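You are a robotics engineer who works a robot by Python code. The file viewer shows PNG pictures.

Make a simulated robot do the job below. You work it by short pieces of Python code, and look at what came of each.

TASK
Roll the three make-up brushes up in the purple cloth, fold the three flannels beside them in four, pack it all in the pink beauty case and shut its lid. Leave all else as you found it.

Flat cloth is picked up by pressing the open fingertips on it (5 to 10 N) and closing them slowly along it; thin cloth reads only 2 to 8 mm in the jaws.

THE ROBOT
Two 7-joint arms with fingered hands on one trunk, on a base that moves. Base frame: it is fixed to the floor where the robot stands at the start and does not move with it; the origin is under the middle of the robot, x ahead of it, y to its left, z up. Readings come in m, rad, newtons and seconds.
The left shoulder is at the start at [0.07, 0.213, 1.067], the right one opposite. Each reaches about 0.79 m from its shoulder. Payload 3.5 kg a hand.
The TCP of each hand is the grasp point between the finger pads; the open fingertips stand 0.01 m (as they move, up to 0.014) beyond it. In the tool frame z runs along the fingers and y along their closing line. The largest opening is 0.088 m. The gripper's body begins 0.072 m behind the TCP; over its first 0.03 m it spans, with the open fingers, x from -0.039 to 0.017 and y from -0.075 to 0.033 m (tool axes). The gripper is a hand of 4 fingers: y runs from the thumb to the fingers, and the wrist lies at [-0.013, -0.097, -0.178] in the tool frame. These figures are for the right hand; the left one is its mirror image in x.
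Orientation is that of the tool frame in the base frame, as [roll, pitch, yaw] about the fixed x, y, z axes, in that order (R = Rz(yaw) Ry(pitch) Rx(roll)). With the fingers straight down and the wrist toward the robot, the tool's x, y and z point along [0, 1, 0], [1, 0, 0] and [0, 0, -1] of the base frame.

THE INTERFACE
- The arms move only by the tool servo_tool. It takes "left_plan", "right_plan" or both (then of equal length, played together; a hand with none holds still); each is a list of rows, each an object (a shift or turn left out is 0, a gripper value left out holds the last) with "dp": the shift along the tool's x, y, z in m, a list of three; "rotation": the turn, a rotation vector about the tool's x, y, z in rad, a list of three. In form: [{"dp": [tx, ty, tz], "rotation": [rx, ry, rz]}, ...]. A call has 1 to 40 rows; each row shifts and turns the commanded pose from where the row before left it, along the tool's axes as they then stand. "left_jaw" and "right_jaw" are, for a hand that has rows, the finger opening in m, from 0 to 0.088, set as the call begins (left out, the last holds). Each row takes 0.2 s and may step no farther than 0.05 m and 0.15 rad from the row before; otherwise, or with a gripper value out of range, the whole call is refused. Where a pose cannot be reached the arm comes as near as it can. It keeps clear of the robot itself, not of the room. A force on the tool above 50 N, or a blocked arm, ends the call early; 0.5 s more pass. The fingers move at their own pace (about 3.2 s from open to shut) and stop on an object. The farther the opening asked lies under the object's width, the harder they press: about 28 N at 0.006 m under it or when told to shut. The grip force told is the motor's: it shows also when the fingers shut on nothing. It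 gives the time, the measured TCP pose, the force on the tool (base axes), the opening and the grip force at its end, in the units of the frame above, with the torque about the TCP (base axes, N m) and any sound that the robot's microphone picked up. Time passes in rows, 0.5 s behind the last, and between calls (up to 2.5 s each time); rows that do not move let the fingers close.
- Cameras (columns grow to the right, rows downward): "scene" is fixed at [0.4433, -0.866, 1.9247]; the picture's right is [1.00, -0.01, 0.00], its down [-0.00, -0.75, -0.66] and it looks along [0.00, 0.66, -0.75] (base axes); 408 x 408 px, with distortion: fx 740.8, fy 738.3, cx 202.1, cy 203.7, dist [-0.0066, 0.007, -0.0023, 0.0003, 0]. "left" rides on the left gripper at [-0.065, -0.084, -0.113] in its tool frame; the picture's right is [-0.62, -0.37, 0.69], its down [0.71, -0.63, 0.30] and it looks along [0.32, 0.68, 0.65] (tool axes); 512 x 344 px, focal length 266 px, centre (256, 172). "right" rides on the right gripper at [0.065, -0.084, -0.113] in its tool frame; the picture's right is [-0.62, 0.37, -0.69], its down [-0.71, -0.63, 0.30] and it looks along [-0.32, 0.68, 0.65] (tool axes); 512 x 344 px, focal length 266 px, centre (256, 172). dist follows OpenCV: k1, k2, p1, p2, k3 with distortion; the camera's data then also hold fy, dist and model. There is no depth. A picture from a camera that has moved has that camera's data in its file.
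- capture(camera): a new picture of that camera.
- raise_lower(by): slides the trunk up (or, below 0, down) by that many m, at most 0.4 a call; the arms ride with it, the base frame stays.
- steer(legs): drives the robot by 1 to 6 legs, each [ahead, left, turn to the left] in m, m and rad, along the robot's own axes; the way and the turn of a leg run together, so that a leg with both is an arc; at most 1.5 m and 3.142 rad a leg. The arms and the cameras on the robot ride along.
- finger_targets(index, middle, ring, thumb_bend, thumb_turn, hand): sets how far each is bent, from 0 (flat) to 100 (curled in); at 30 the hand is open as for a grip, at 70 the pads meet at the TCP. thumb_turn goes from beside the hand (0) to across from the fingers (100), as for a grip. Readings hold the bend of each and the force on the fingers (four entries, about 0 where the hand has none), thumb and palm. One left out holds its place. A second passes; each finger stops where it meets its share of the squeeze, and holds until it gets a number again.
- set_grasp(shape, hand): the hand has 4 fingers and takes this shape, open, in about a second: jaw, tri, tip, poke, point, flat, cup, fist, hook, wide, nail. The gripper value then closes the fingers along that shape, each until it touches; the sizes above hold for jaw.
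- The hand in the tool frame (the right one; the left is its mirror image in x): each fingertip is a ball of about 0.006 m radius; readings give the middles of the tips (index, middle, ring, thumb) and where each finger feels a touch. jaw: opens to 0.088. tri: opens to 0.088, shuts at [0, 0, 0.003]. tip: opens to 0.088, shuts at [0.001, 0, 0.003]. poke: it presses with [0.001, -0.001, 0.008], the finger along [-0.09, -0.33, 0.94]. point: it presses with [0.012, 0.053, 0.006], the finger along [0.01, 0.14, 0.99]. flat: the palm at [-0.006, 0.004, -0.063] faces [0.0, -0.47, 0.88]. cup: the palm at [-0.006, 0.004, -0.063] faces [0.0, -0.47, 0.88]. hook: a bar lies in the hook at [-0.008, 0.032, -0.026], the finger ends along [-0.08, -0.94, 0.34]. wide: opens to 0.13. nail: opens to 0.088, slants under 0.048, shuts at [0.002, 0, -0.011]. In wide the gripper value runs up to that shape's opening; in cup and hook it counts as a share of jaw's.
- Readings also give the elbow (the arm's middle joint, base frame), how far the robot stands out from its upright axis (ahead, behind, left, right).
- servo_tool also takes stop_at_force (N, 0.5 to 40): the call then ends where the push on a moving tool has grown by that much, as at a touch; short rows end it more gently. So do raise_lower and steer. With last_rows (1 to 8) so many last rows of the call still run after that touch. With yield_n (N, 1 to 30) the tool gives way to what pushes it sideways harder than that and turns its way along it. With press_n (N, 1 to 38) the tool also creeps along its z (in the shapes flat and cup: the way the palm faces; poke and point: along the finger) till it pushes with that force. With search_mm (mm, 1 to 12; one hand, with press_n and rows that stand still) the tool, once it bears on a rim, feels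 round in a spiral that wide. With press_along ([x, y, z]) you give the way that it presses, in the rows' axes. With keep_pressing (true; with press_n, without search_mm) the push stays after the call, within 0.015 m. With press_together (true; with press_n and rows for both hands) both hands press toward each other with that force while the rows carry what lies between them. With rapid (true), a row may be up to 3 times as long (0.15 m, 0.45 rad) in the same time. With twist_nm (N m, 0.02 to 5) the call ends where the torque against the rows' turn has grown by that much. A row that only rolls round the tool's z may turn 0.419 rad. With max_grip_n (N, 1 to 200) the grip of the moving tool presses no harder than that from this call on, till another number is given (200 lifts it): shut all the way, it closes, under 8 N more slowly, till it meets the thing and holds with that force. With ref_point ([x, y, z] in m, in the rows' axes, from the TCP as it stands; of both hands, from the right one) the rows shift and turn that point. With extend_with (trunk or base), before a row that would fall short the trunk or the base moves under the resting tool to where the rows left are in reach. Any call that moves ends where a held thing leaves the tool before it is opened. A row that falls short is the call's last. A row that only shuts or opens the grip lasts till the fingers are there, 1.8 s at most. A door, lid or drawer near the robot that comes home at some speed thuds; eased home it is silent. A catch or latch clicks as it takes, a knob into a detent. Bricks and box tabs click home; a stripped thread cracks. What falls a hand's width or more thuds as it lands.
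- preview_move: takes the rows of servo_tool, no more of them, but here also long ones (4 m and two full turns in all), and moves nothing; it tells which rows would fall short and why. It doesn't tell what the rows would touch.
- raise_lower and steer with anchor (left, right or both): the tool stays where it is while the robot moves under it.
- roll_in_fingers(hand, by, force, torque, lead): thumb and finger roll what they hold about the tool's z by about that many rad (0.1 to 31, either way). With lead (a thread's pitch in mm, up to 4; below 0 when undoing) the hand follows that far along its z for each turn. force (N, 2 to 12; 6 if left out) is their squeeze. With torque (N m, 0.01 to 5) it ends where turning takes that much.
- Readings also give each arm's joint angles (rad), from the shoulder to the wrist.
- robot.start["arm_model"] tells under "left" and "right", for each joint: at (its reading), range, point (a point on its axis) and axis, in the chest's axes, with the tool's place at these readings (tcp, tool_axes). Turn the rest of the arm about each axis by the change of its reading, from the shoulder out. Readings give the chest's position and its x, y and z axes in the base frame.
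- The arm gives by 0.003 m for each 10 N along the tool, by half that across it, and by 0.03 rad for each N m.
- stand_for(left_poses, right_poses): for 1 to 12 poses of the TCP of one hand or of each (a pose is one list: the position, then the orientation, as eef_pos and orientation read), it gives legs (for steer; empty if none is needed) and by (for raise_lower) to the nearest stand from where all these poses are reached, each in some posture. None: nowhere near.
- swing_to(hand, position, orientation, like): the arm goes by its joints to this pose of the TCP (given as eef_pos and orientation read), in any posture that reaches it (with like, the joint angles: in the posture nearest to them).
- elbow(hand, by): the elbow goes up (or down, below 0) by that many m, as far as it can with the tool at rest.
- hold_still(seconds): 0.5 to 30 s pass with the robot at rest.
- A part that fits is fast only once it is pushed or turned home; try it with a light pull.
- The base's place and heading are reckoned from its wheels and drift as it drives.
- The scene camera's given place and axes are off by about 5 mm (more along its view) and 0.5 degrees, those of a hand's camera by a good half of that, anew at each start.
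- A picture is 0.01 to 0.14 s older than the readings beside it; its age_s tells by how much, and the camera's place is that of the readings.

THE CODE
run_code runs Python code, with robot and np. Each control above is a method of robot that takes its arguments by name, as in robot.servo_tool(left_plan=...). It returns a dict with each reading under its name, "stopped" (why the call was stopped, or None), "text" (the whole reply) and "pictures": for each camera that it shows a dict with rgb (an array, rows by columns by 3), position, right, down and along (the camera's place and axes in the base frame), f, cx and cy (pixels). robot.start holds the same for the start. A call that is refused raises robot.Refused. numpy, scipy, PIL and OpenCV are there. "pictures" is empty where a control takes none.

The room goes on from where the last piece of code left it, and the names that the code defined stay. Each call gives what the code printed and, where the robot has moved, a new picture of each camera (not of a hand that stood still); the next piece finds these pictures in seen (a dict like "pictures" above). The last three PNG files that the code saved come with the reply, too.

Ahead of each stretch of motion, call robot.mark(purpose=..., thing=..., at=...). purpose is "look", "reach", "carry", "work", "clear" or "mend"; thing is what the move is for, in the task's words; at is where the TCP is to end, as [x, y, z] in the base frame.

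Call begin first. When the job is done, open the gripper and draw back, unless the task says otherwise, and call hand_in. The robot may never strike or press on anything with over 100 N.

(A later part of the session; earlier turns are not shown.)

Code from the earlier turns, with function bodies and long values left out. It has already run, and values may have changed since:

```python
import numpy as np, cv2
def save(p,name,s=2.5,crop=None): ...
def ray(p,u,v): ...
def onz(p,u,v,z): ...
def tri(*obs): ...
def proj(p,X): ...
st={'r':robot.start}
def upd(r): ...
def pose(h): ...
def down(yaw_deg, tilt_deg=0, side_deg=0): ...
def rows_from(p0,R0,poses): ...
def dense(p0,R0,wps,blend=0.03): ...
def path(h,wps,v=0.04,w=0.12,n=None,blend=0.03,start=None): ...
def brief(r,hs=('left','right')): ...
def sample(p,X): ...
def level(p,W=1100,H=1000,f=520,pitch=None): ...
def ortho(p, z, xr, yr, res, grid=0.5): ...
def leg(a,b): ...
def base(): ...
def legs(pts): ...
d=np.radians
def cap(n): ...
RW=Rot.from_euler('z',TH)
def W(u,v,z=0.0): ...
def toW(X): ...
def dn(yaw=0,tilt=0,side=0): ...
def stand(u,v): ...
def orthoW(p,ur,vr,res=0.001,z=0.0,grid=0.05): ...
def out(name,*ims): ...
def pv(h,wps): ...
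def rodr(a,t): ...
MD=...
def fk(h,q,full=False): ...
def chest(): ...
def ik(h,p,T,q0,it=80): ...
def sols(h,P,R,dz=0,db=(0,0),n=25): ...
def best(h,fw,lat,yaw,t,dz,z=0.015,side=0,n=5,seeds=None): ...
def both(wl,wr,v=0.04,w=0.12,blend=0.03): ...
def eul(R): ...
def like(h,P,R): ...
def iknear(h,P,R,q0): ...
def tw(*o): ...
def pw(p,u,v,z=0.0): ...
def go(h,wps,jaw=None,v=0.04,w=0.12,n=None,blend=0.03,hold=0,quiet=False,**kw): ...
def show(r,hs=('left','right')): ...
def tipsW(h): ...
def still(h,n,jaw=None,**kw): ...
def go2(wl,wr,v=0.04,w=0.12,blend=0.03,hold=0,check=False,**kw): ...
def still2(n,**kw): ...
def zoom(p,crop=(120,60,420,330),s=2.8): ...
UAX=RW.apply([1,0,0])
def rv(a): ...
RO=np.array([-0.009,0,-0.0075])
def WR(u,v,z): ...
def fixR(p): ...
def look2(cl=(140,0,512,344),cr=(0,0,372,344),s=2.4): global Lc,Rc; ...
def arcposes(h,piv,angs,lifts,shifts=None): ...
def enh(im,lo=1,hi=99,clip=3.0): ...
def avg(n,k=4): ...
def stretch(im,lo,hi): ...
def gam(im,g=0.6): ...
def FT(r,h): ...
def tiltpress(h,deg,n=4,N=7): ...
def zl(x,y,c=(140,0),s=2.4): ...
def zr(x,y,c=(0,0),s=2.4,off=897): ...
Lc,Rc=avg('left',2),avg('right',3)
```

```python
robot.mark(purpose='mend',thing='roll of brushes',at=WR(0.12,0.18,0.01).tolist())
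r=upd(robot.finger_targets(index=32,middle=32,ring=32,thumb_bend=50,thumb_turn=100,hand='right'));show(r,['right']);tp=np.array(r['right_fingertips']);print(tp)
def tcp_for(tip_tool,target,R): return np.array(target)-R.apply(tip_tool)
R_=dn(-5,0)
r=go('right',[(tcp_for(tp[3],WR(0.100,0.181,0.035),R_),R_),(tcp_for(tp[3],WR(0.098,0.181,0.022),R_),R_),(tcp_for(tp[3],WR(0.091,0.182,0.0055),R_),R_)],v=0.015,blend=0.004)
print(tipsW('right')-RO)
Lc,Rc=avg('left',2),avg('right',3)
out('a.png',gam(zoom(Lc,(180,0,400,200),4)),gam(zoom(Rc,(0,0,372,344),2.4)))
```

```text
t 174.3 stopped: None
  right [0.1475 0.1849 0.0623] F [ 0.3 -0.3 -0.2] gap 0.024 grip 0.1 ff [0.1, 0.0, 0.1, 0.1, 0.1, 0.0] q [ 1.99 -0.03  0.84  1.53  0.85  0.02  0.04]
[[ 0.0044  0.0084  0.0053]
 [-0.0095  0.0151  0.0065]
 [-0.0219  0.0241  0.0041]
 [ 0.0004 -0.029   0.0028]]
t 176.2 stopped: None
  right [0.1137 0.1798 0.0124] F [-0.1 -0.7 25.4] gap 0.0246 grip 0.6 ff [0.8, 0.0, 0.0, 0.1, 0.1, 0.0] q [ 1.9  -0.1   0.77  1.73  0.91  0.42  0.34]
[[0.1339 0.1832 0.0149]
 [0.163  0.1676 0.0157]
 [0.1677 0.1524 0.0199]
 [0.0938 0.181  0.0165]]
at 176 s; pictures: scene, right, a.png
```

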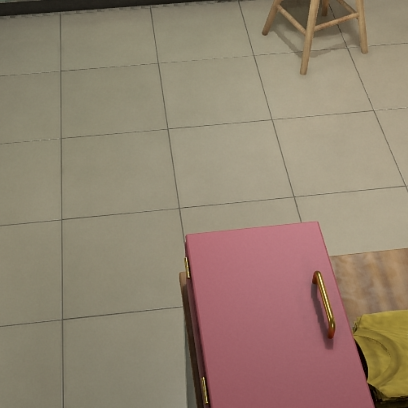

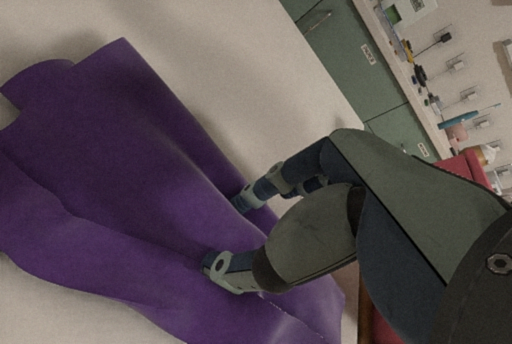

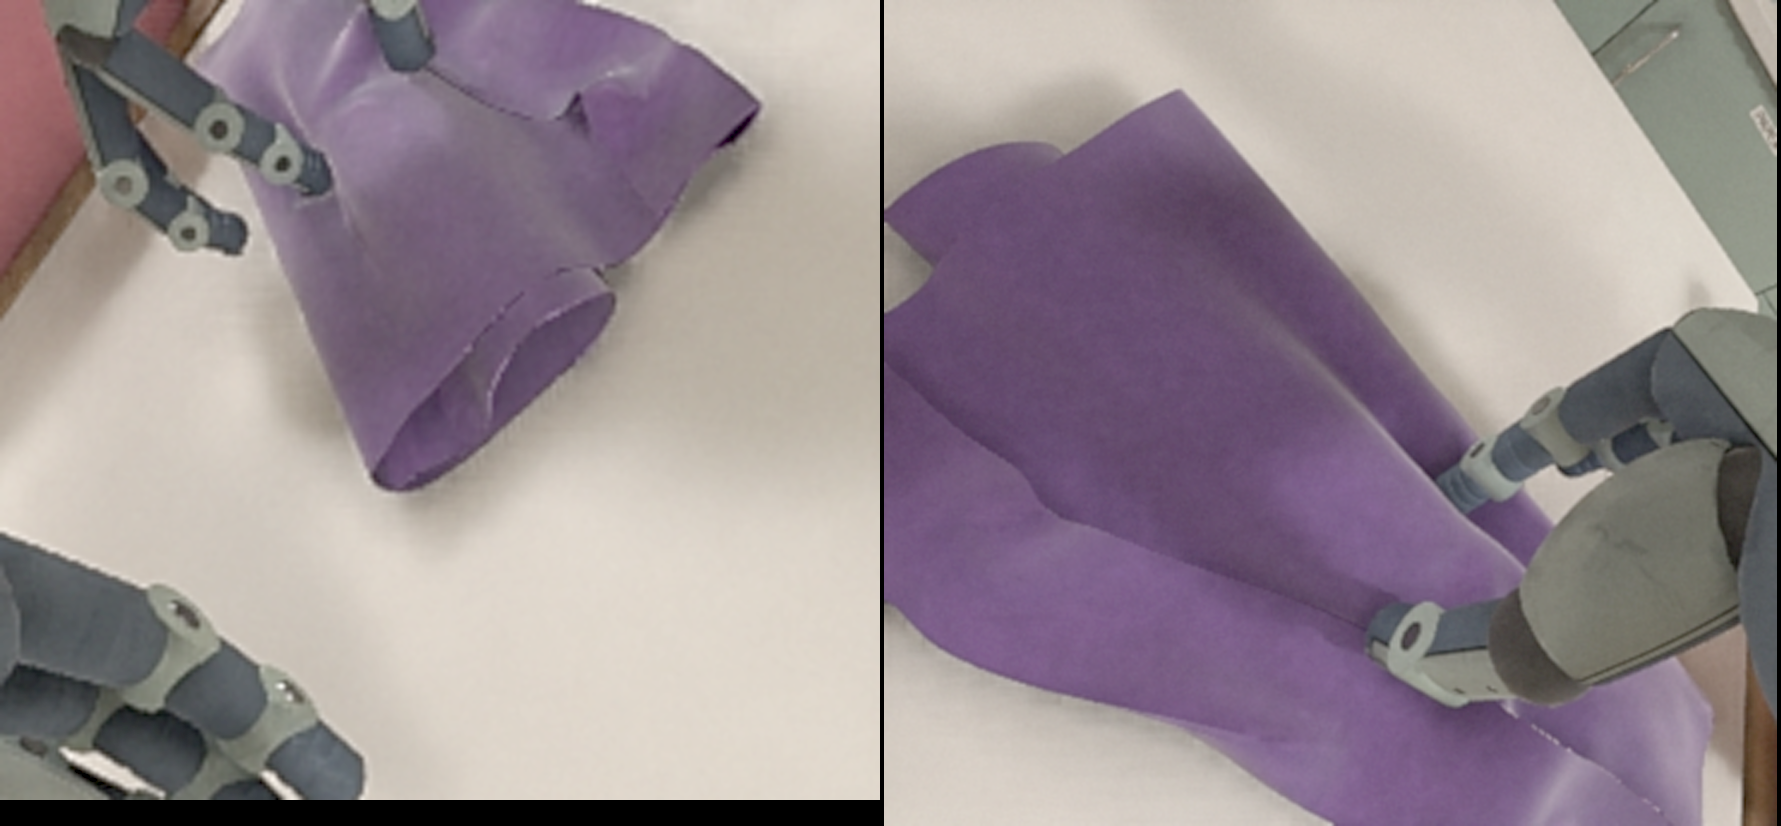

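```python
p0,R0=pose('right')
r=go('right',[(p0+np.array([0,0,0.018]),R0)],n=2,hold=4);print(tipsW('right')-RO,r['right_bend'])
Lc,Rc=avg('left',3),avg('right',4)
out('a.png',gam(zoom(Lc,(180,0,400,200),4)),gam(zoom(Rc,(0,0,372,344),2.4)))
out('b.png',stretch(orthoW(Lc,(0.0,0.26),(0.0,0.34),0.0004,0.018,grid=0),40,130),gam(orthoW(Rc,(0.0,0.26),(0.0,0.34),0.0004,0.018)))
```

```text
t 177.3 stopped: stopped in row 4 (right hand): the held thing left the tool; the commanded pose is now the measured one
  right [0.1105 0.1789 0.0183] F [-0.2  0.2  0.7] gap 0.0362 grip 0.2 ff [0.0, 0.0, 0.0, 0.0, 0.1, 0.0] q [ 1.93 -0.1   0.79  1.76  0.92  0.4   0.34]
[[0.1419 0.181  0.0191]
 [0.1662 0.1662 0.0219]
 [0.1645 0.1516 0.0251]
 [0.0916 0.1811 0.0229]] [51.0, 32.0, 32.0, 47.0, 100.0]
at 178 s; pictures: scene, right, a.png, b.png
```

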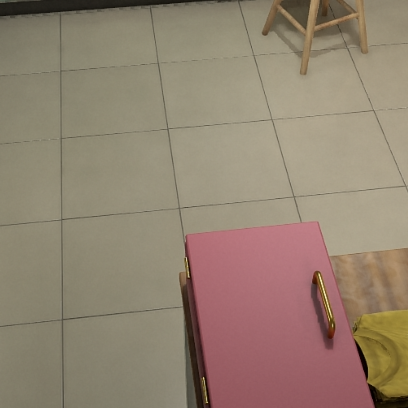

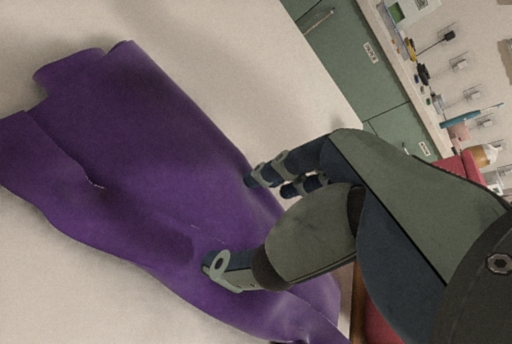

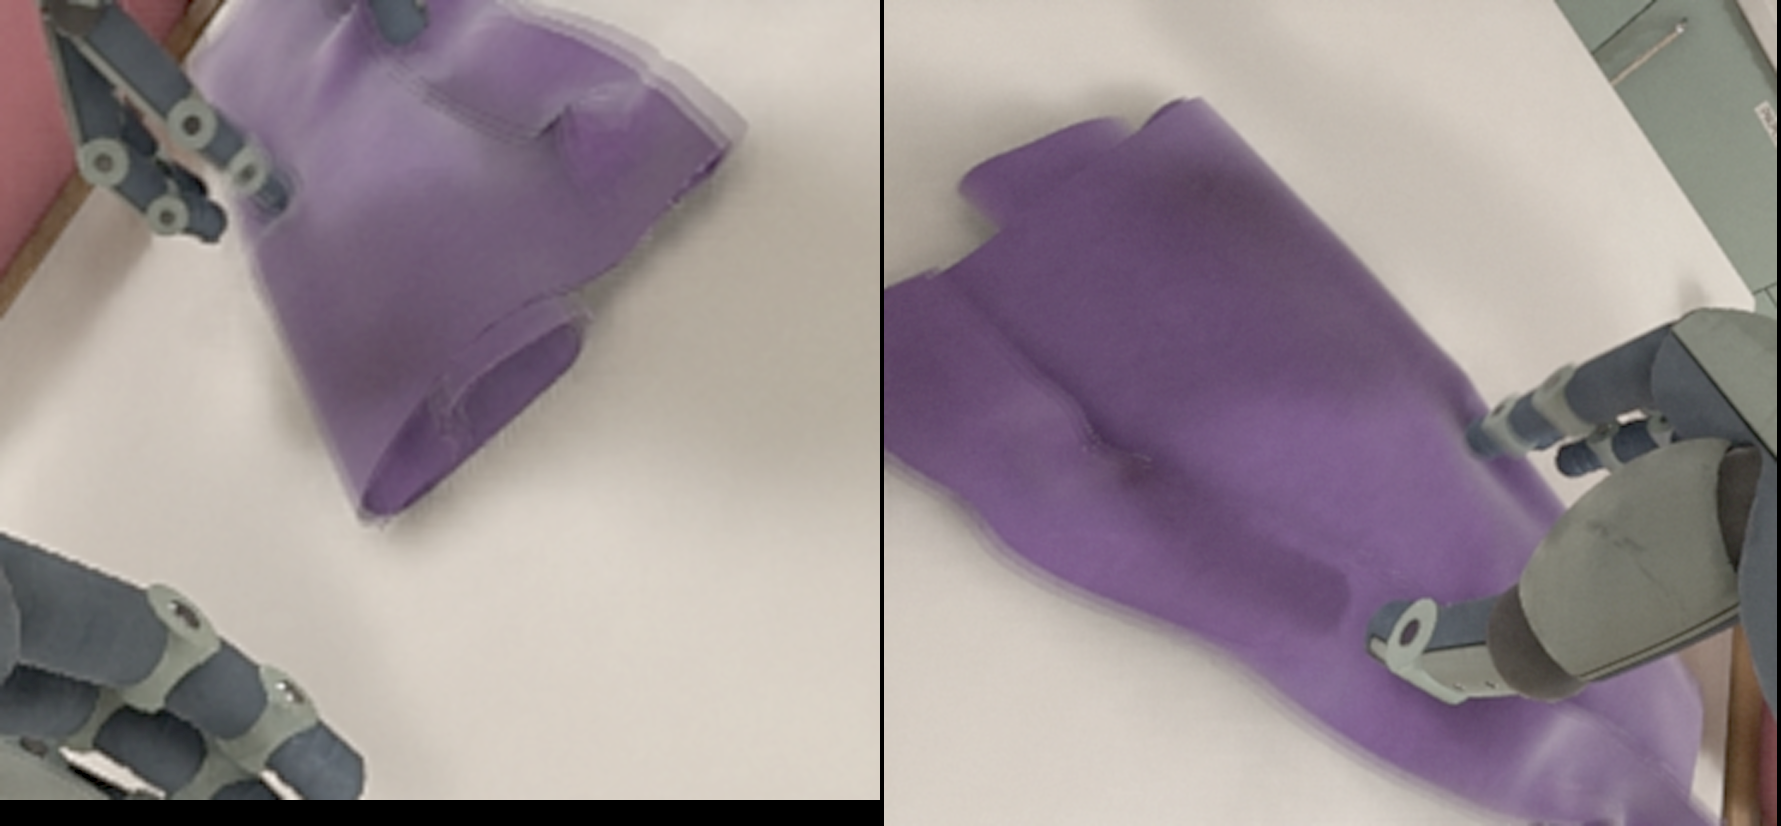

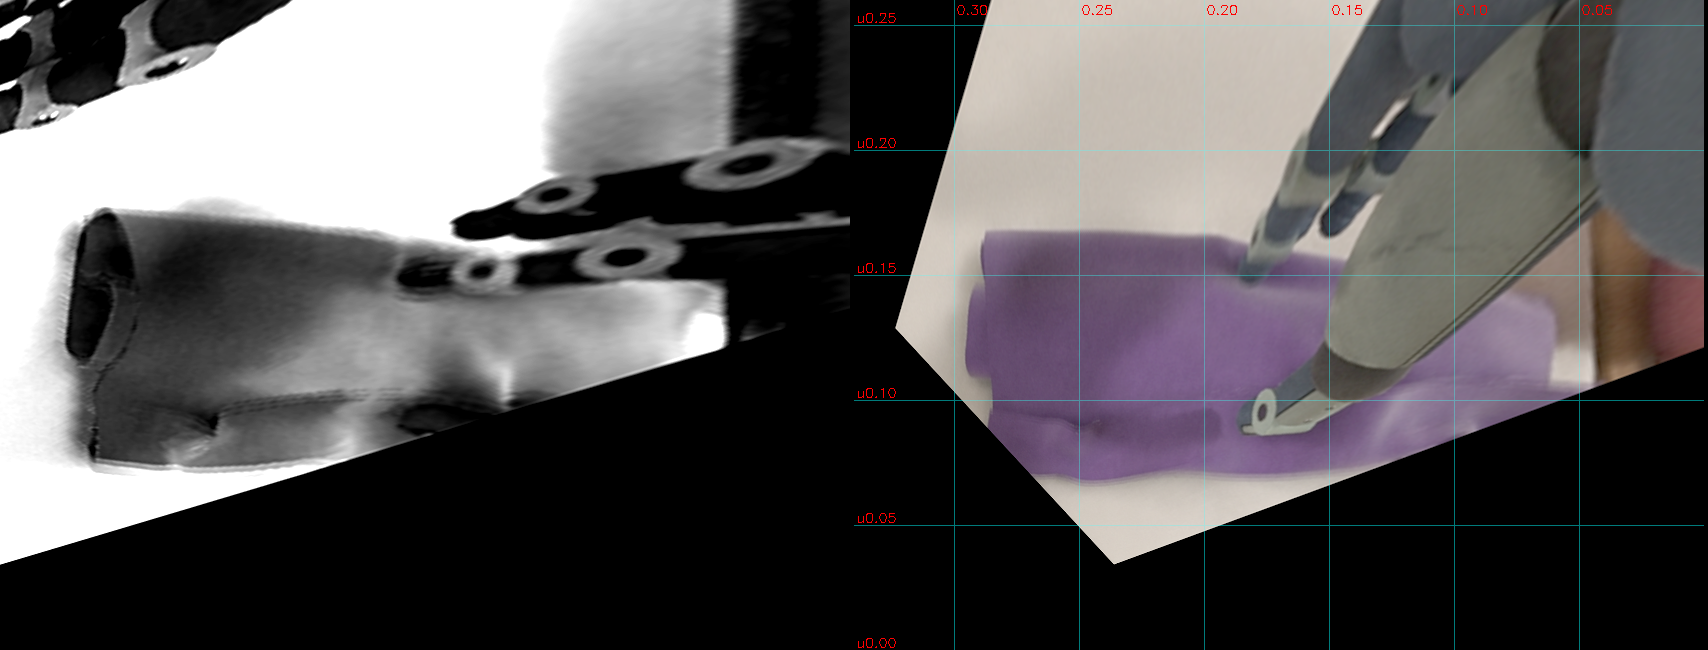

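```python
p0,R0=pose('right')
R_=dn(-6,0)
tp=np.array(st['r']['right_fingertips'])
r=go('right',[(p0+np.array([0,0,0.012])+UAX*0.006,R0),(tcp_for(tp[3],WR(0.114,0.181,0.034),R_),R_)],v=0.015,blend=0.004)
print(tipsW('right')-RO,r['right_bend']);tp=np.array(r['right_fingertips'])
r=go('right',[(tcp_for(tp[3],WR(0.112,0.181,0.026),R_),R_),(tcp_for(tp[3],WR(0.098,0.182,0.019),R_),R_),(tcp_for(tp[3],WR(0.092,0.182,0.012),R_),R_),(tcp_for(tp[3],WR(0.091,0.182,0.005),R_),R_)],v=0.006,blend=0.003,stop_at_force=6)
print(tipsW('right')-RO)
Lc,Rc=avg('left',2),avg('right',3)
out('a.png',gam(zoom(Lc,(180,0,400,200),4)),gam(zoom(Rc,(0,0,372,344),2.4)))
```

```text
t 179.8 stopped: None
  right [0.133  0.1779 0.0294] F [ 0.1 -0.   0. ] gap 0.0572 grip 0.1 ff [0.0, 0.1, 0.0, 0.1, 0.1, 0.1] q [ 1.94 -0.09  0.78  1.68  0.9   0.34  0.28]
[[0.1855 0.1788 0.0333]
 [0.1884 0.1645 0.033 ]
 [0.1865 0.15   0.0363]
 [0.1141 0.1806 0.034 ]] [34.0, 32.0, 32.0, 52.0, 100.0]
t 182.0 stopped: None
  right [0.1103 0.1797 0.0015] F [ 0.5 -0.2  2.5] gap 0.0599 grip 0.0 ff [0.1, 0.0, 0.0, 0.0, 0.0, 0.1] q [ 1.88 -0.13  0.76  1.72  0.93  0.42  0.38]
[[0.1673 0.179  0.0053]
 [0.1657 0.1659 0.0055]
 [0.1637 0.1514 0.0088]
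 [0.0915 0.1826 0.0059]]
at 182 s; pictures: scene, right, a.png
```

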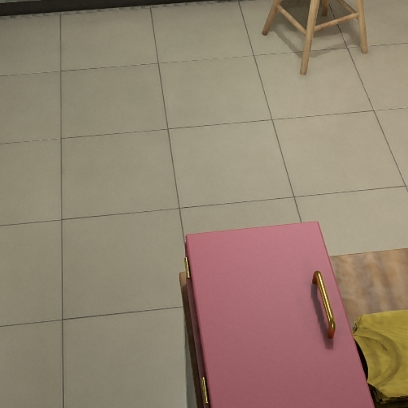

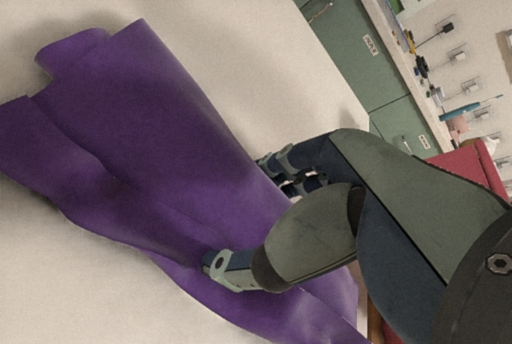

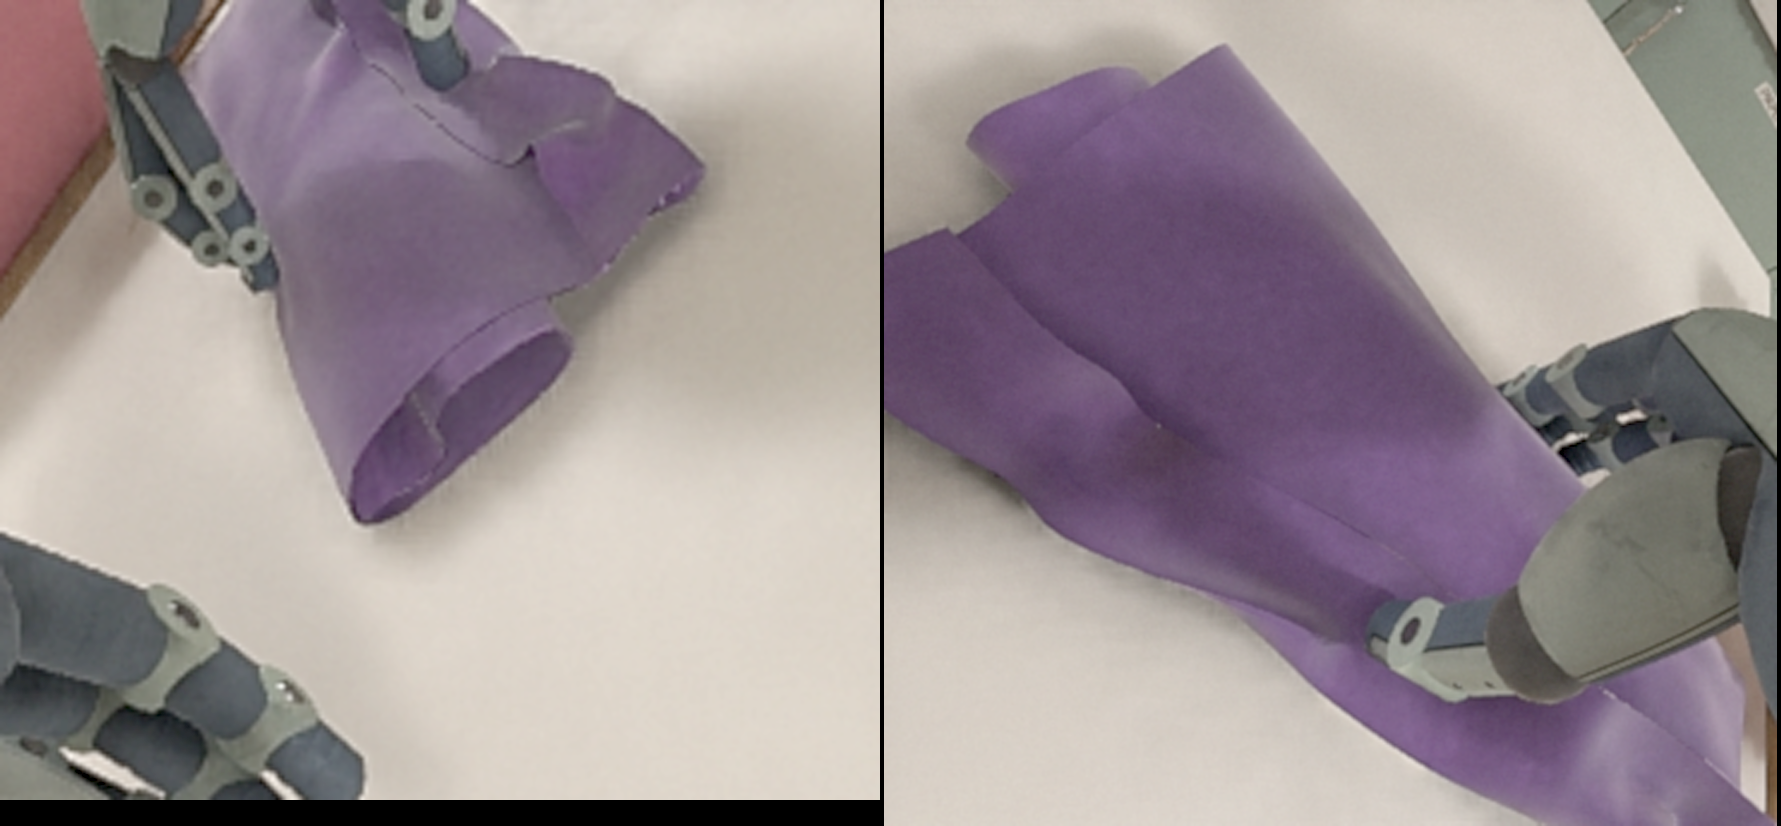

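```python
robot.mark(purpose='reach',thing='roll of brushes',at=WR(0.06,0.17,0.02).tolist())
r=go('right',[(WR(0.119,0.18,0.04),dn(-6,0)),(WR(0.085,0.178,0.055),dn(-4,12))],v=0.025,blend=0.01)
r=upd(robot.set_grasp(shape='flat',hand='right'));print(r['right_fingertips'],r['right_bend'])
Lc,Rc=avg('left',3),avg('right',3)
out('a.png',gam(zoom(Lc,(180,0,400,200),4)),gam(zoom(Rc,(0,0,372,344),2.4)))
out('b.png',gam(orthoW(Lc,(0.0,0.26),(0.0,0.34),0.0004,0.014)),gam(orthoW(Rc,(0.0,0.26),(0.0,0.34),0.0004,0.014)))
```

```text
t 182.9 stopped: stopped in row 3 (right hand): the held thing left the tool; the commanded pose is now the measured one
  right [0.1015 0.1797 0.0328] F [ 0.4  0.3 -0.6] gap 0.0599 grip 0.0 ff [0.0, 0.0, 0.1, 0.0, 0.1, 0.1] q [ 1.97 -0.12  0.8   1.82  0.98  0.43  0.44]
[[0.0092, 0.0782, -0.0167], [-0.0087, 0.0845, -0.0117], [-0.027, 0.0767, -0.0148], [0.0402, 0.0437, -0.0375]] [2.0, 4.0, 5.0, 34.0, 12.0]
at 184 s; pictures: scene, right, a.png, b.png
```

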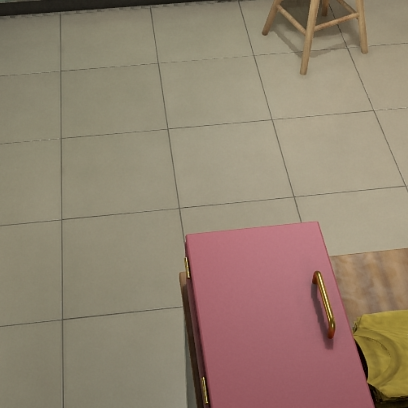

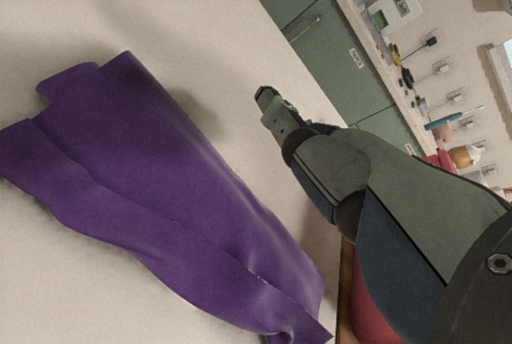

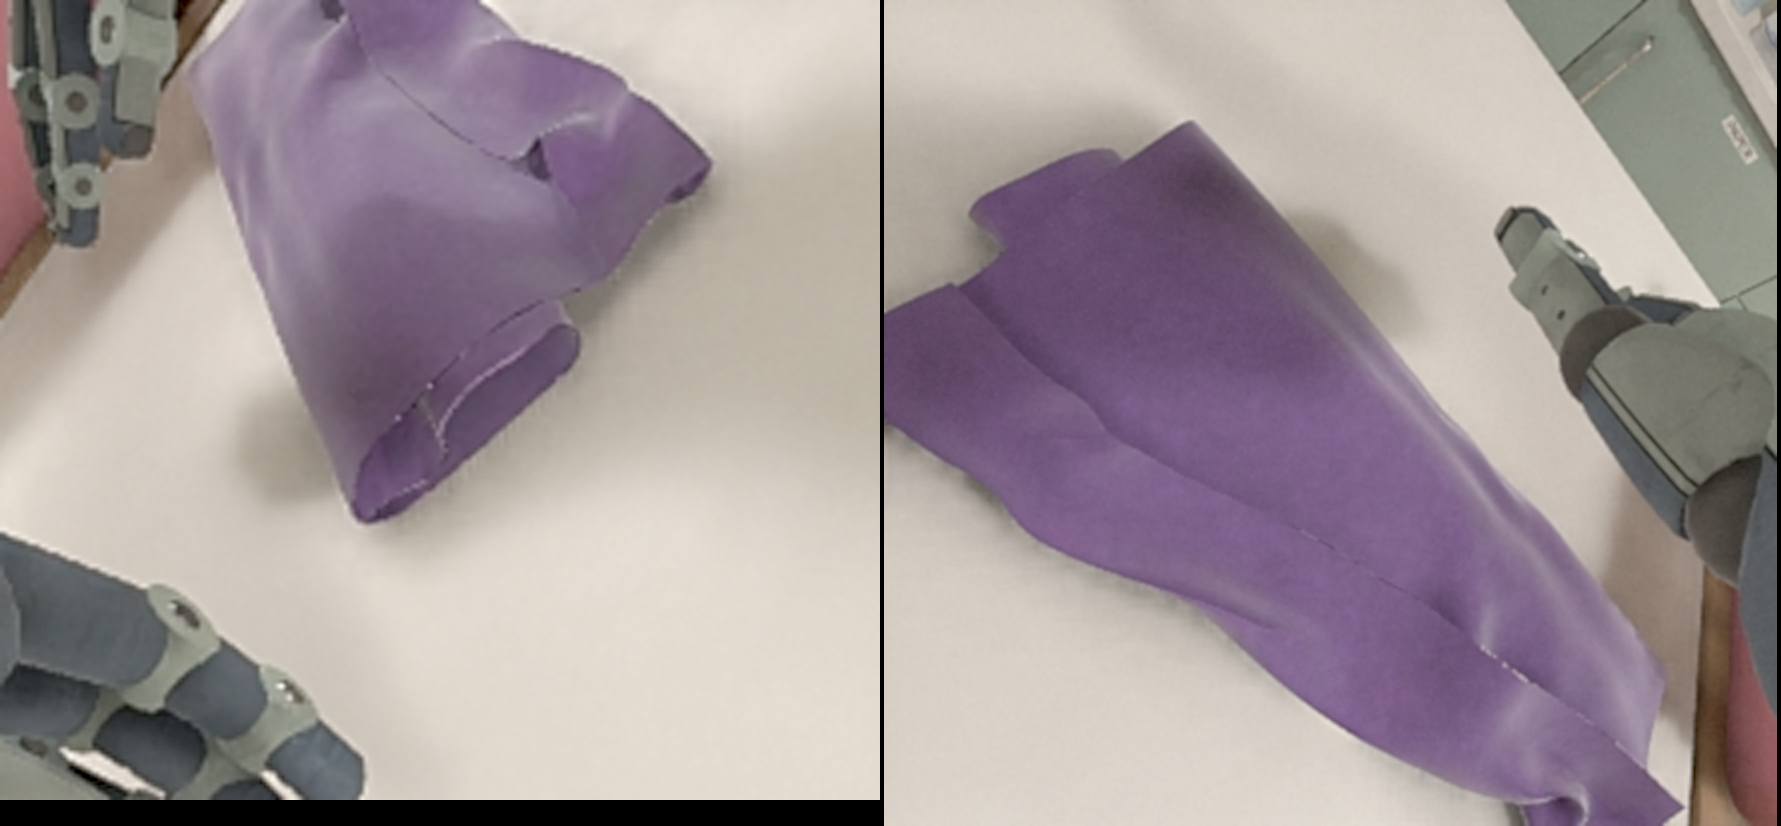

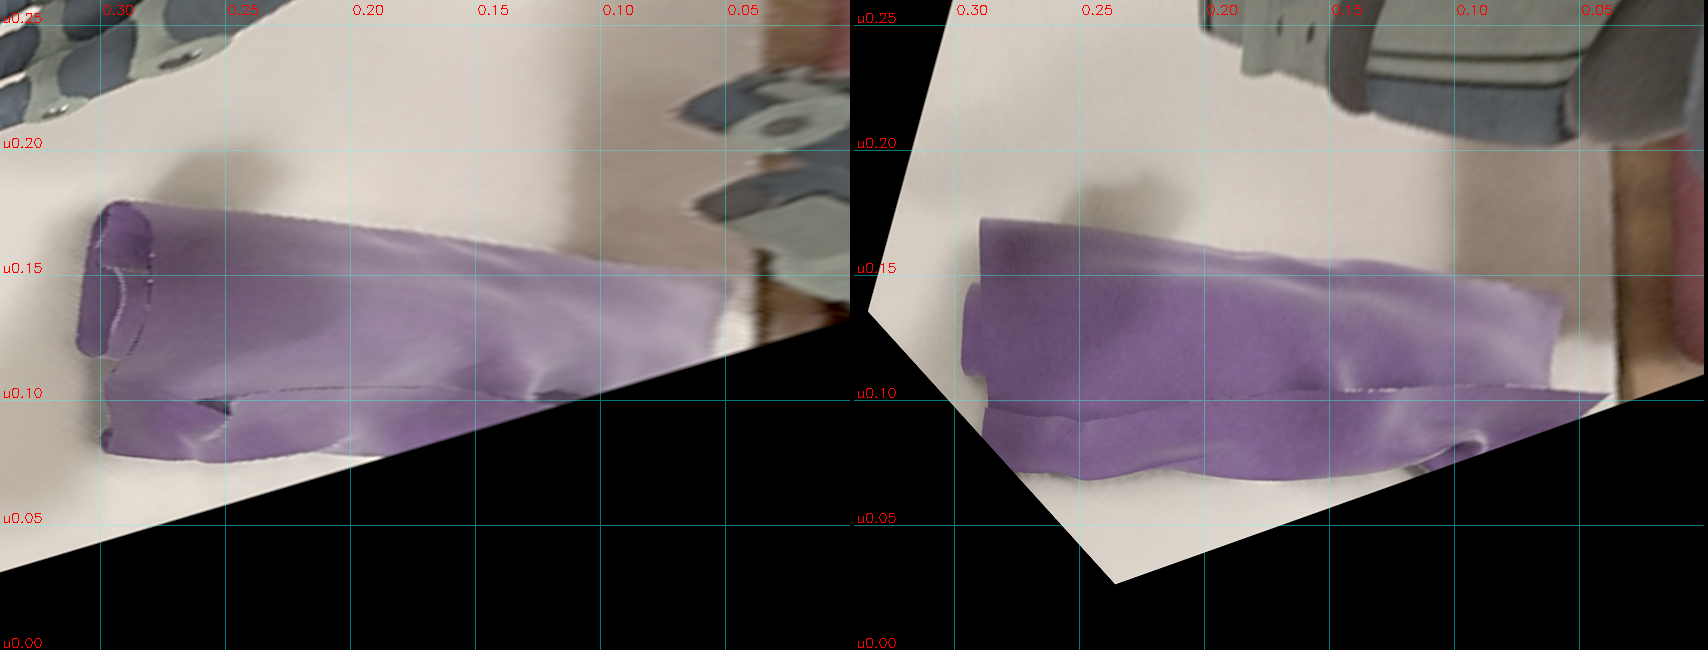

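```python
def gox(h,wps,**kw):
    # as go, but a stop that only reports an already released thing is driven on to the last pose
    r=go(h,wps,**kw)
    if r['stopped'] and 'held thing left' in r['stopped']:
        p=pose(h)[0];k=int(np.argmin([np.linalg.norm(w[0]-p) for w in wps]))
        r=go(h,wps[min(k+1,len(wps)-1):],**kw)
    return r
tipm=np.array(st['r']['right_fingertips'][1])
R_=dn(-6,22)
wp=[(tcp_for(tipm,WR(0.15,0.172,0.06),dn(-6,14)),dn(-6,14)),(tcp_for(tipm,WR(0.138,0.17,0.04),R_),R_)]
print(robot.preview_move(right_plan=path('right',wp+[(tcp_for(tipm,WR(0.138,0.17,0.02),R_),R_),(tcp_for(tipm,WR(0.3,0.155,0.01),R_),R_)]))['text'])
r=gox('right',wp,v=0.025,blend=0.01)
r=go('right',[(tcp_for(tipm,WR(0.138,0.17,0.014),R_),R_)],v=0.004,stop_at_force=2)
print(tipsW('right')-RO)
Lc,Rc=avg('left',2),avg('right',2)
out('a.png',gam(zoom(Lc,(140,0,400,200),3.5)),gam(zoom(Rc,(0,0,372,344),2.4)))
```

```text
right hand would fall short: row 4 (row 4: the arm would meet the robot's body; short by 0.027 m and 0.087 rad; another posture of the arm reaches the last pose; with extend_with the robot looks for a place from which the rows are in reach)
right fingertips at the last pose, as now bent (base frame): [[0.557, -0.614, 0.848], [0.548, -0.596, 0.846], [0.556, -0.578, 0.846], [0.597, -0.644, 0.855]]
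t 185.3 stopped: None
  right [0.0617 0.1884 0.0139] F [-0.1  0.   0. ] gap 0.0 grip 0.0 ff [0.0, 0.1, 0.1, 0.0, 0.0, 0.0] q [ 1.86 -0.4   0.74  1.92  1.34  0.66  1.  ]
t 187.6 stopped: None
  right [ 0.0604  0.1868 -0.0174] F [ 0.1 -0.1 -0.1] gap 0.0 grip 0.0 ff [0.0, 0.1, 0.0, 0.0, 0.1, 0.0] q [ 1.68 -0.42  0.7   1.81  1.47  0.78  1.05]
[[0.1379 0.1892 0.0313]
 [0.1465 0.1701 0.0336]
 [0.137  0.1521 0.0362]
 [0.1042 0.218  0.0431]]
at 188 s; pictures: scene, right, a.png
```

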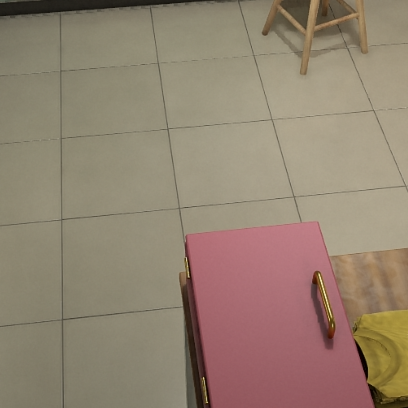

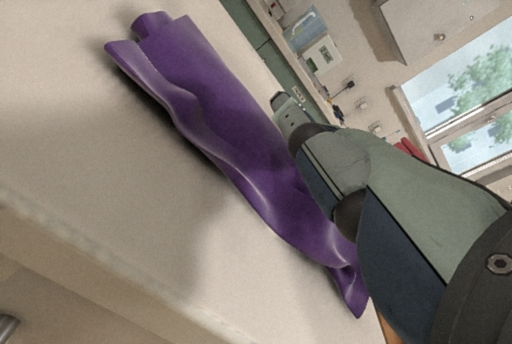

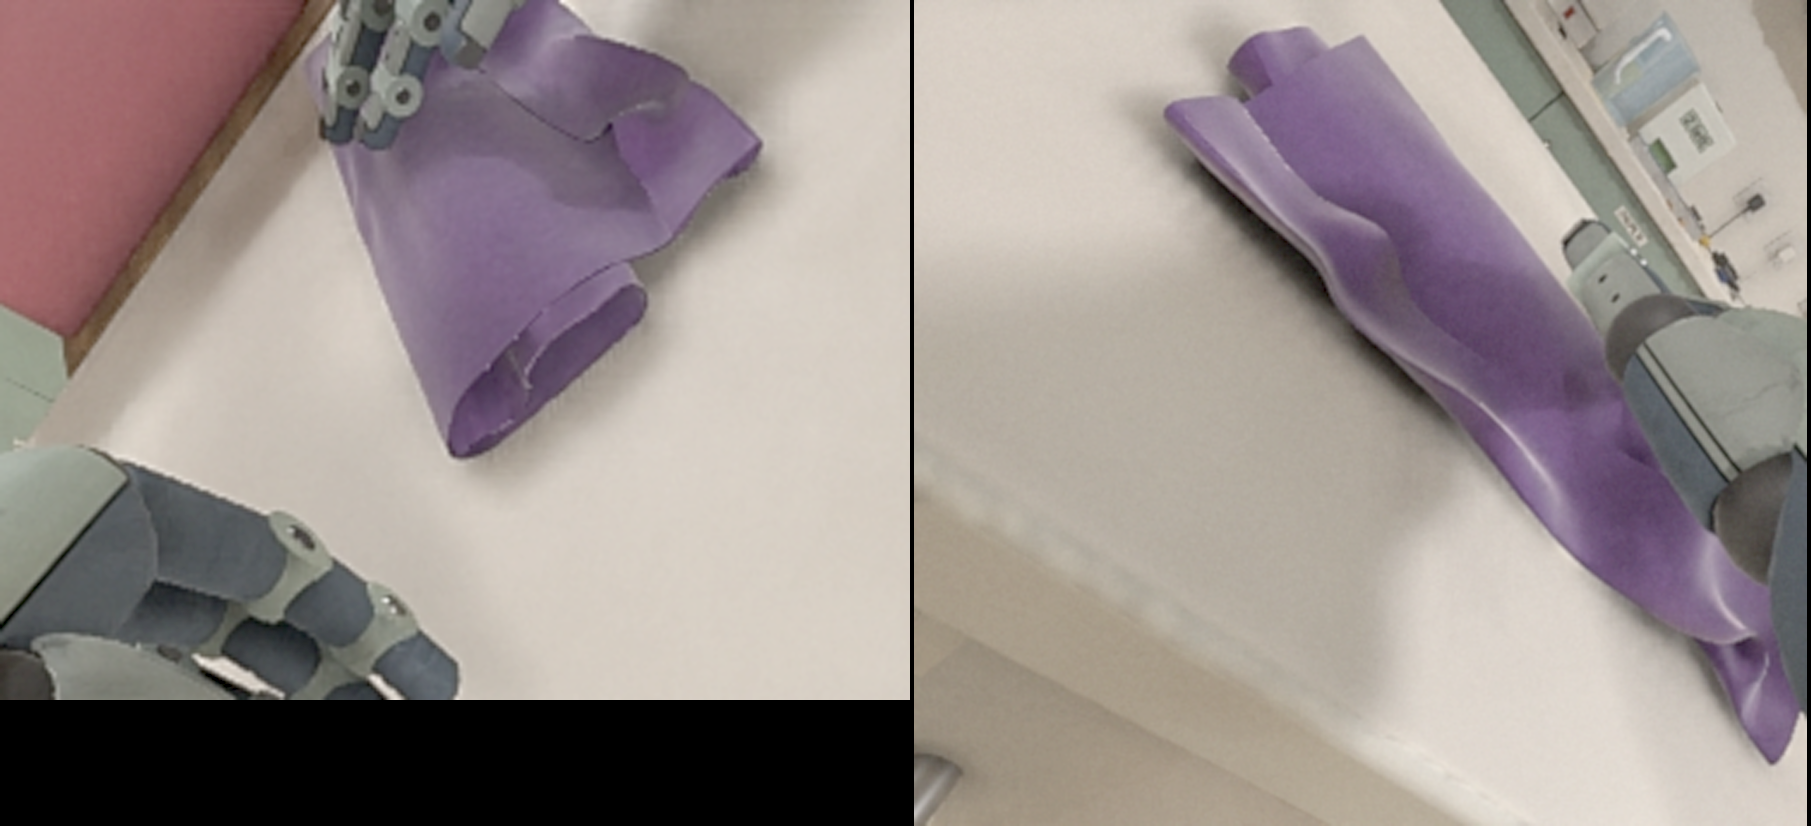

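```python
def selfmotion(h,P,R,q0,steps=60,sgn=1):
    c,A=chest();p=A.T@(np.array(P)-c);T=A.T@R.as_matrix();q,_=ik(h,p,T,q0);o=[];prev=None
    for k in range(steps):
        pp,TT,pts,axs=fk(h,q,True);J=np.vstack([np.cross(axs,pp-pts).T,axs.T]);n=np.linalg.svd(J)[2][-1]
        if prev is None: n*=np.sign(n[2])*sgn
        elif n@prev<0:n=-n
        prev=n;o.append((q.copy(),pts[3].copy(),np.minimum(q-MD[h]['rg'][:,0],MD[h]['rg'][:,1]-q).min()))
        q,e=ik(h,p,T,q+0.08*n)
    return o
o=selfmotion('right',*pose('right'),st['r']['right_joint angles'],70,-1)
for q,e,m in o[::4]:print(q.round(2),e.round(2),round(m,2))
print(st['r']['right_elbow'])
```

```text
[ 1.67 -0.38  0.71  1.81  1.45  0.8   1.  ] [ 0.34 -0.08  0.01] 0.02
[ 1.67 -0.38  0.71  1.81  1.45  0.8   1.  ] [ 0.34 -0.08  0.01] 0.02
[ 1.67 -0.38  0.71  1.81  1.45  0.8   1.  ] [ 0.34 -0.08  0.01] 0.02
[ 1.67 -0.38  0.71  1.81  1.45  0.8   1.  ] [ 0.34 -0.08  0.01] 0.02
[ 1.67 -0.38  0.71  1.81  1.45  0.8   1.  ] [ 0.34 -0.08  0.01] 0.02
[ 1.67 -0.38  0.71  1.81  1.45  0.8   1.  ] [ 0.34 -0.08  0.01] 0.02
[ 1.67 -0.38  0.71  1.81  1.45  0.8   1.  ] [ 0.34 -0.08  0.01] 0.02
[ 1.67 -0.38  0.71  1.81  1.45  0.8   1.  ] [ 0.34 -0.08  0.01] 0.02
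[ 1.67 -0.38  0.71  1.81  1.45  0.8   1.  ] [ 0.34 -0.08  0.01] 0.02
[ 1.67 -0.38  0.71  1.81  1.45  0.8   1.  ] [ 0.34 -0.08  0.01] 0.02
[ 1.67 -0.38  0.71  1.81  1.45  0.8   1.  ] [ 0.34 -0.08  0.01] 0.02
[ 1.67 -0.38  0.71  1.81  1.45  0.8   1.  ] [ 0.34 -0.08  0.01] 0.02
[ 1.67 -0.38  0.71  1.81  1.45  0.8   1.  ] [ 0.34 -0.08  0.01] 0.02
[ 1.67 -0.38  0.71  1.81  1.45  0.8   1.  ] [ 0.34 -0.08  0.01] 0.02
[ 1.67 -0.38  0.71  1.81  1.45  0.8   1.  ] [ 0.34 -0.08  0.01] 0.02
[ 1.67 -0.38  0.71  1.81  1.45  0.8   1.  ] [ 0.34 -0.08  0.01] 0.02
[ 1.67 -0.38  0.71  1.81  1.45  0.8   1.  ] [ 0.34 -0.08  0.01] 0.02
[ 1.67 -0.38  0.71  1.81  1.45  0.8   1.  ] [ 0.34 -0.08  0.01] 0.02
[0.886, -0.5121, 1.1899]
at 188 s; pictures: none, as the robot has not moved
```

```python
for uu,zz in ((0.138,0.09),(0.138,0.025),(0.27,0.012),(0.36,0.012)):
    o=sols('right',tcp_for(tipm,WR(uu,0.165,zz),R_),R_,n=40)
    print(uu,zz)
    for k in o[:12:3]: print('   ',round(k[0],2),k[1].round(2),k[2].round(2))
```

```text
0.138 0.09
    0.22 [ 0.99  0.4   1.54  2.09  0.23  1.79 -1.26] [ 0.3  -0.3  -0.16]
    0.21 [ 0.88  0.39  1.7   2.09  0.49  1.8  -1.15] [ 0.29 -0.3  -0.18]
    0.15 [ 0.67  0.29  2.01  2.05  1.01  1.85 -0.94] [ 0.26 -0.27 -0.22]
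    0.02 [ 1.55 -0.02  0.59  2.   -1.45  1.95 -1.92] [ 0.36 -0.19 -0.03]
0.138 0.025
    0.32 [ 1.16  0.31  1.11  1.94 -0.15  1.68 -1.22] [ 0.33 -0.28 -0.13]
    0.32 [ 1.05  0.34  1.33  1.93  0.34  1.69 -0.94] [ 0.31 -0.28 -0.15]
    0.3 [ 0.96  0.33  1.49  1.91  0.71  1.71 -0.73] [ 0.3  -0.28 -0.17]
    0.27 [ 0.88  0.3   1.62  1.88  0.98  1.73 -0.57] [ 0.29 -0.27 -0.18]
0.27 0.012
    0.69 [ 0.97  0.28  1.48  1.47 -0.25  1.27 -1.66] [ 0.31 -0.27 -0.17]
    0.61 [ 0.74  0.21  1.72  1.41 -0.73  1.15 -2.32] [ 0.27 -0.24 -0.21]
    0.58 [ 1.28  0.17  1.23  1.43  0.61  1.2  -0.61] [ 0.35 -0.24 -0.09]
    0.47 [ 1.4   0.06  1.06  1.39  0.81  1.1  -0.26] [ 0.36 -0.21 -0.06]
0.36 0.012
    0.51 [ 1.13  0.11  1.47  1.    0.17  0.96 -1.28] [ 0.33 -0.21 -0.13]
    0.49 [ 1.19  0.09  1.36  0.98  0.28  0.94 -1.09] [ 0.34 -0.21 -0.11]
    0.42 [ 1.3   0.02  1.17  0.96  0.44  0.86 -0.78] [ 0.35 -0.19 -0.09]
    0.29 [ 1.43 -0.11  0.85  0.92  0.58  0.7  -0.36] [ 0.35 -0.16 -0.06]
at 188 s; pictures: none, as the robot has not moved
```

```python
robot.mark(purpose='mend',thing='roll of brushes',at=WR(0.10,0.17,0.07).tolist())
Rh=dn(-6,14);Ph=tcp_for(tipm,WR(0.17,0.165,0.10),Rh)
r=go('right',[(tcp_for(tipm,WR(0.165,0.165,0.10),dn(-6,12)),dn(-6,12))],v=0.03)
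ql=iknear('right',Ph,Rh,[1.15,0.35,1.3,1.95,0.4,1.5,-0.9]);print(ql)
r=upd(robot.swing_to(hand='right',position=Ph.tolist(),orientation=eul(Rh),like=ql[0].tolist()));show(r,['right'])
wp=[(tcp_for(tipm,WR(0.138,0.17,0.04),R_),R_)]
t=robot.preview_move(right_plan=path('right',wp+[(tcp_for(tipm,WR(0.138,0.17,0.02),R_),R_),(tcp_for(tipm,WR(0.3,0.155,0.01),R_),R_)]))['text'];print(t)
if 'every row' in t:
    robot.mark(purpose='reach',thing='roll of brushes',at=tcp_for(tipm,WR(0.138,0.17,0.025),R_).tolist())
    r=gox('right',wp,v=0.025,blend=0.01)
    r=go('right',[(tcp_for(tipm,WR(0.138,0.17,0.014),R_),R_)],v=0.004,stop_at_force=2)
print(tipsW('right')-RO)
Lc,Rc=avg('left',2),avg('right',2)
out('a.png',gam(zoom(Lc,(140,0,400,200),3.5)),gam(zoom(Rc,(0,0,372,344),2.4)))
```

```text
t 189.0 stopped: None
  right [0.0763 0.1822 0.0644] F [ 0.   0.  -0.5] gap 0.0 grip 0.1 ff [0.0, 0.0, 0.1, 0.0, 0.0, 0.0] q [ 2.01 -0.22  0.88  2.    1.26  0.56  0.78]
(array([ 0.6646,  0.3011,  2.1115,  2.0337,  0.4657,  1.7528, -1.5522]), np.float64(1.4655384662929558e-06), np.float64(0.2543236958556525))
t 192.6 stopped: None
  right [0.0827 0.1826 0.061 ] F [ 0.   0.2 -0.2] gap 0.0 grip 0.1 ff [0.0, 0.0, 0.0, 0.1, 0.0, 0.0] q [ 0.68  0.3   2.09  2.04  0.43  1.76 -1.57]
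every row is in reach
right fingertips at the last pose, as now bent (base frame): [[0.555, -0.612, 0.849], [0.544, -0.594, 0.851], [0.552, -0.575, 0.852], [0.593, -0.636, 0.858]]
t 194.1 stopped: None
  right [ 0.0569  0.1863 -0.0103] F [ 0.2 -0.  -0.1] gap 0.0 grip 0.2 ff [0.0, 0.0, 0.1, 0.1, 0.0, 0.1] q [ 0.98  0.34  1.46  1.96  0.48  1.73 -0.93]
t 196.1 stopped: stopped in row 8 (right hand): the force on the tool changed by as much as was asked; the commanded pose now lies on the row's line, as far along as the tool got
  right [ 0.0561  0.1859 -0.0288] F [-0.2  0.   0.7] gap 0.0 grip 0.1 ff [0.0, 0.0, 0.1, 0.0, 0.0, 0.0] q [ 1.02  0.31  1.37  1.9   0.47  1.7  -0.85]
[[0.1331 0.1891 0.0264]
 [0.1397 0.1693 0.0263]
 [0.1301 0.1513 0.0285]
 [0.097  0.2173 0.0334]]
at 196 s; pictures: scene, right, a.png
```

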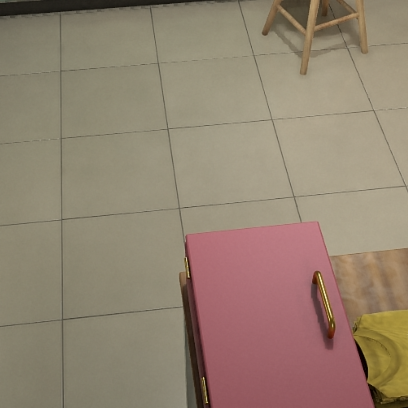

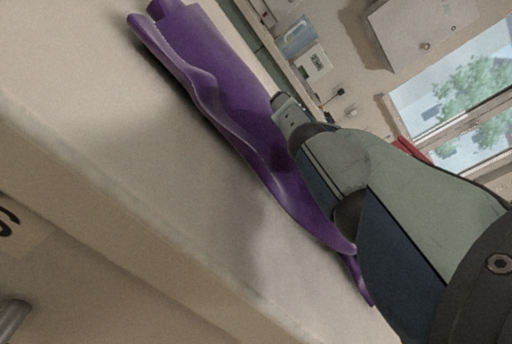

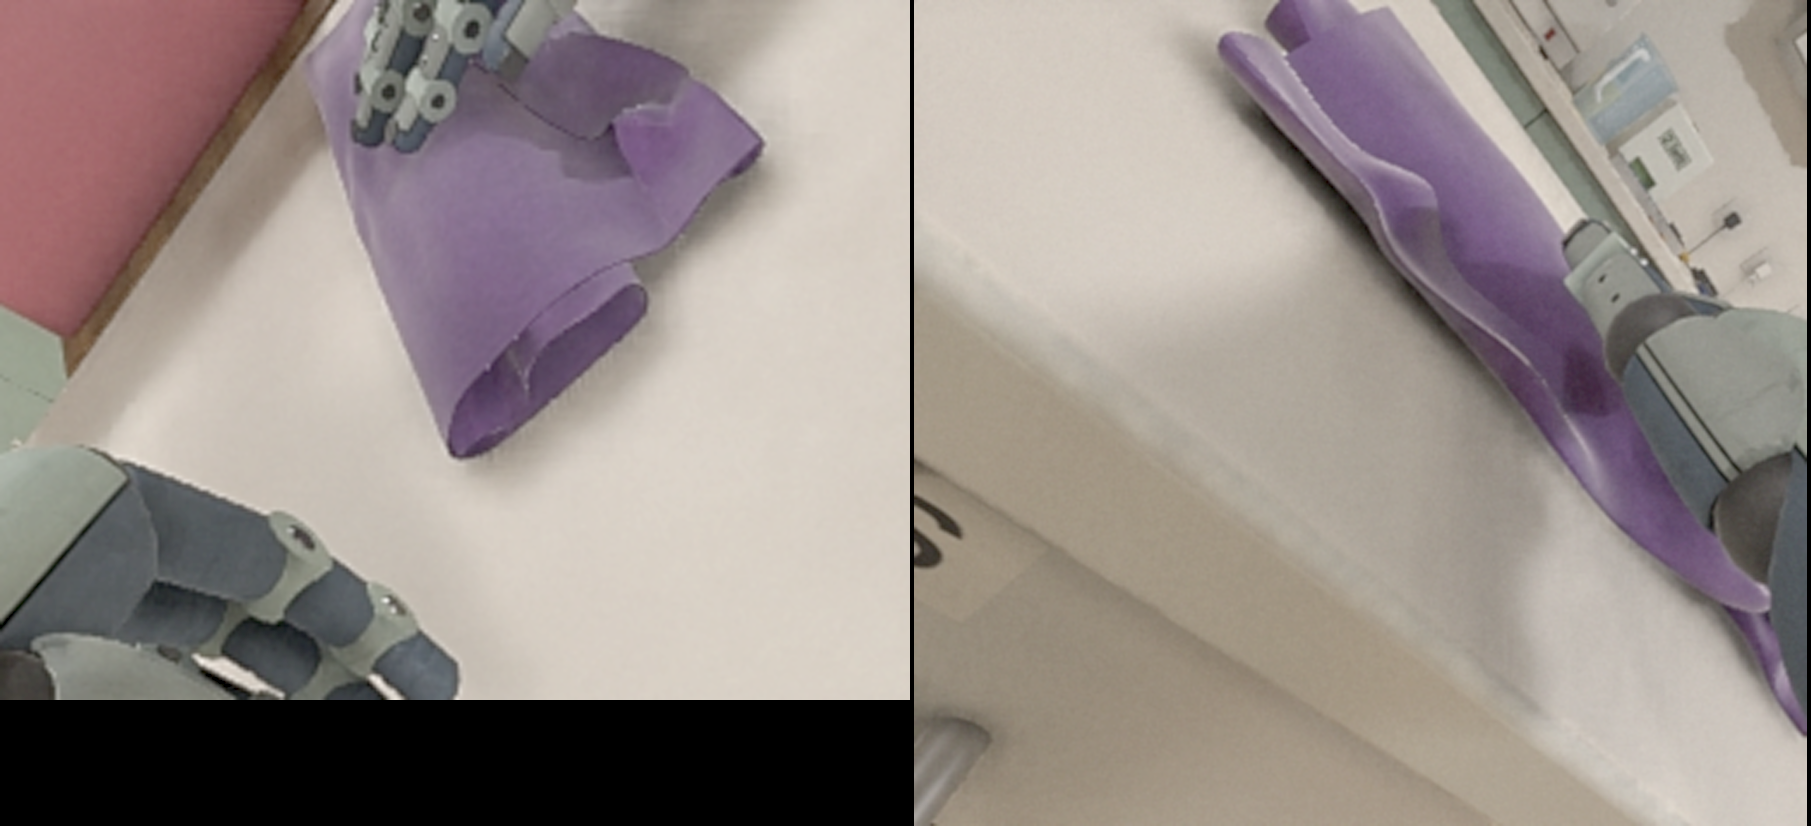

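```python
def stroke(dist,drop,yaw=-6,N=3,n=None):
    p0,R0=pose('right');dirw=RW.apply([np.cos(d(yaw)),np.sin(d(yaw)),0])
    tgt=p0+dirw*dist-np.array([0,0,drop])
    robot.mark(purpose='work',thing='roll of brushes',at=tgt.tolist())
    r=go('right',[(tgt,R0)],v=0.008,n=n,press_n=N);print(tipsW('right')-RO);return r
r=stroke(0.06,0.004)
Lc,Rc=avg('left',2),avg('right',2)
out('a.png',gam(zoom(Lc,(140,0,400,200),3.5)),gam(zoom(Rc,(0,0,372,344),2.4)))
```

```text
t 198.6 stopped: None
  right [ 0.1154  0.1801 -0.0403] F [-0.8  0.2  3.3] gap 0.0 grip 0.0 ff [0.0, 0.0, 0.0, 0.0, 0.1, 0.0] q [ 1.13  0.29  1.31  1.72  0.46  1.49 -0.81]
[[0.191  0.1831 0.0176]
 [0.1987 0.1635 0.0152]
 [0.1891 0.1455 0.0173]
 [0.1569 0.2105 0.023 ]]
at 199 s; pictures: scene, right, a.png
```

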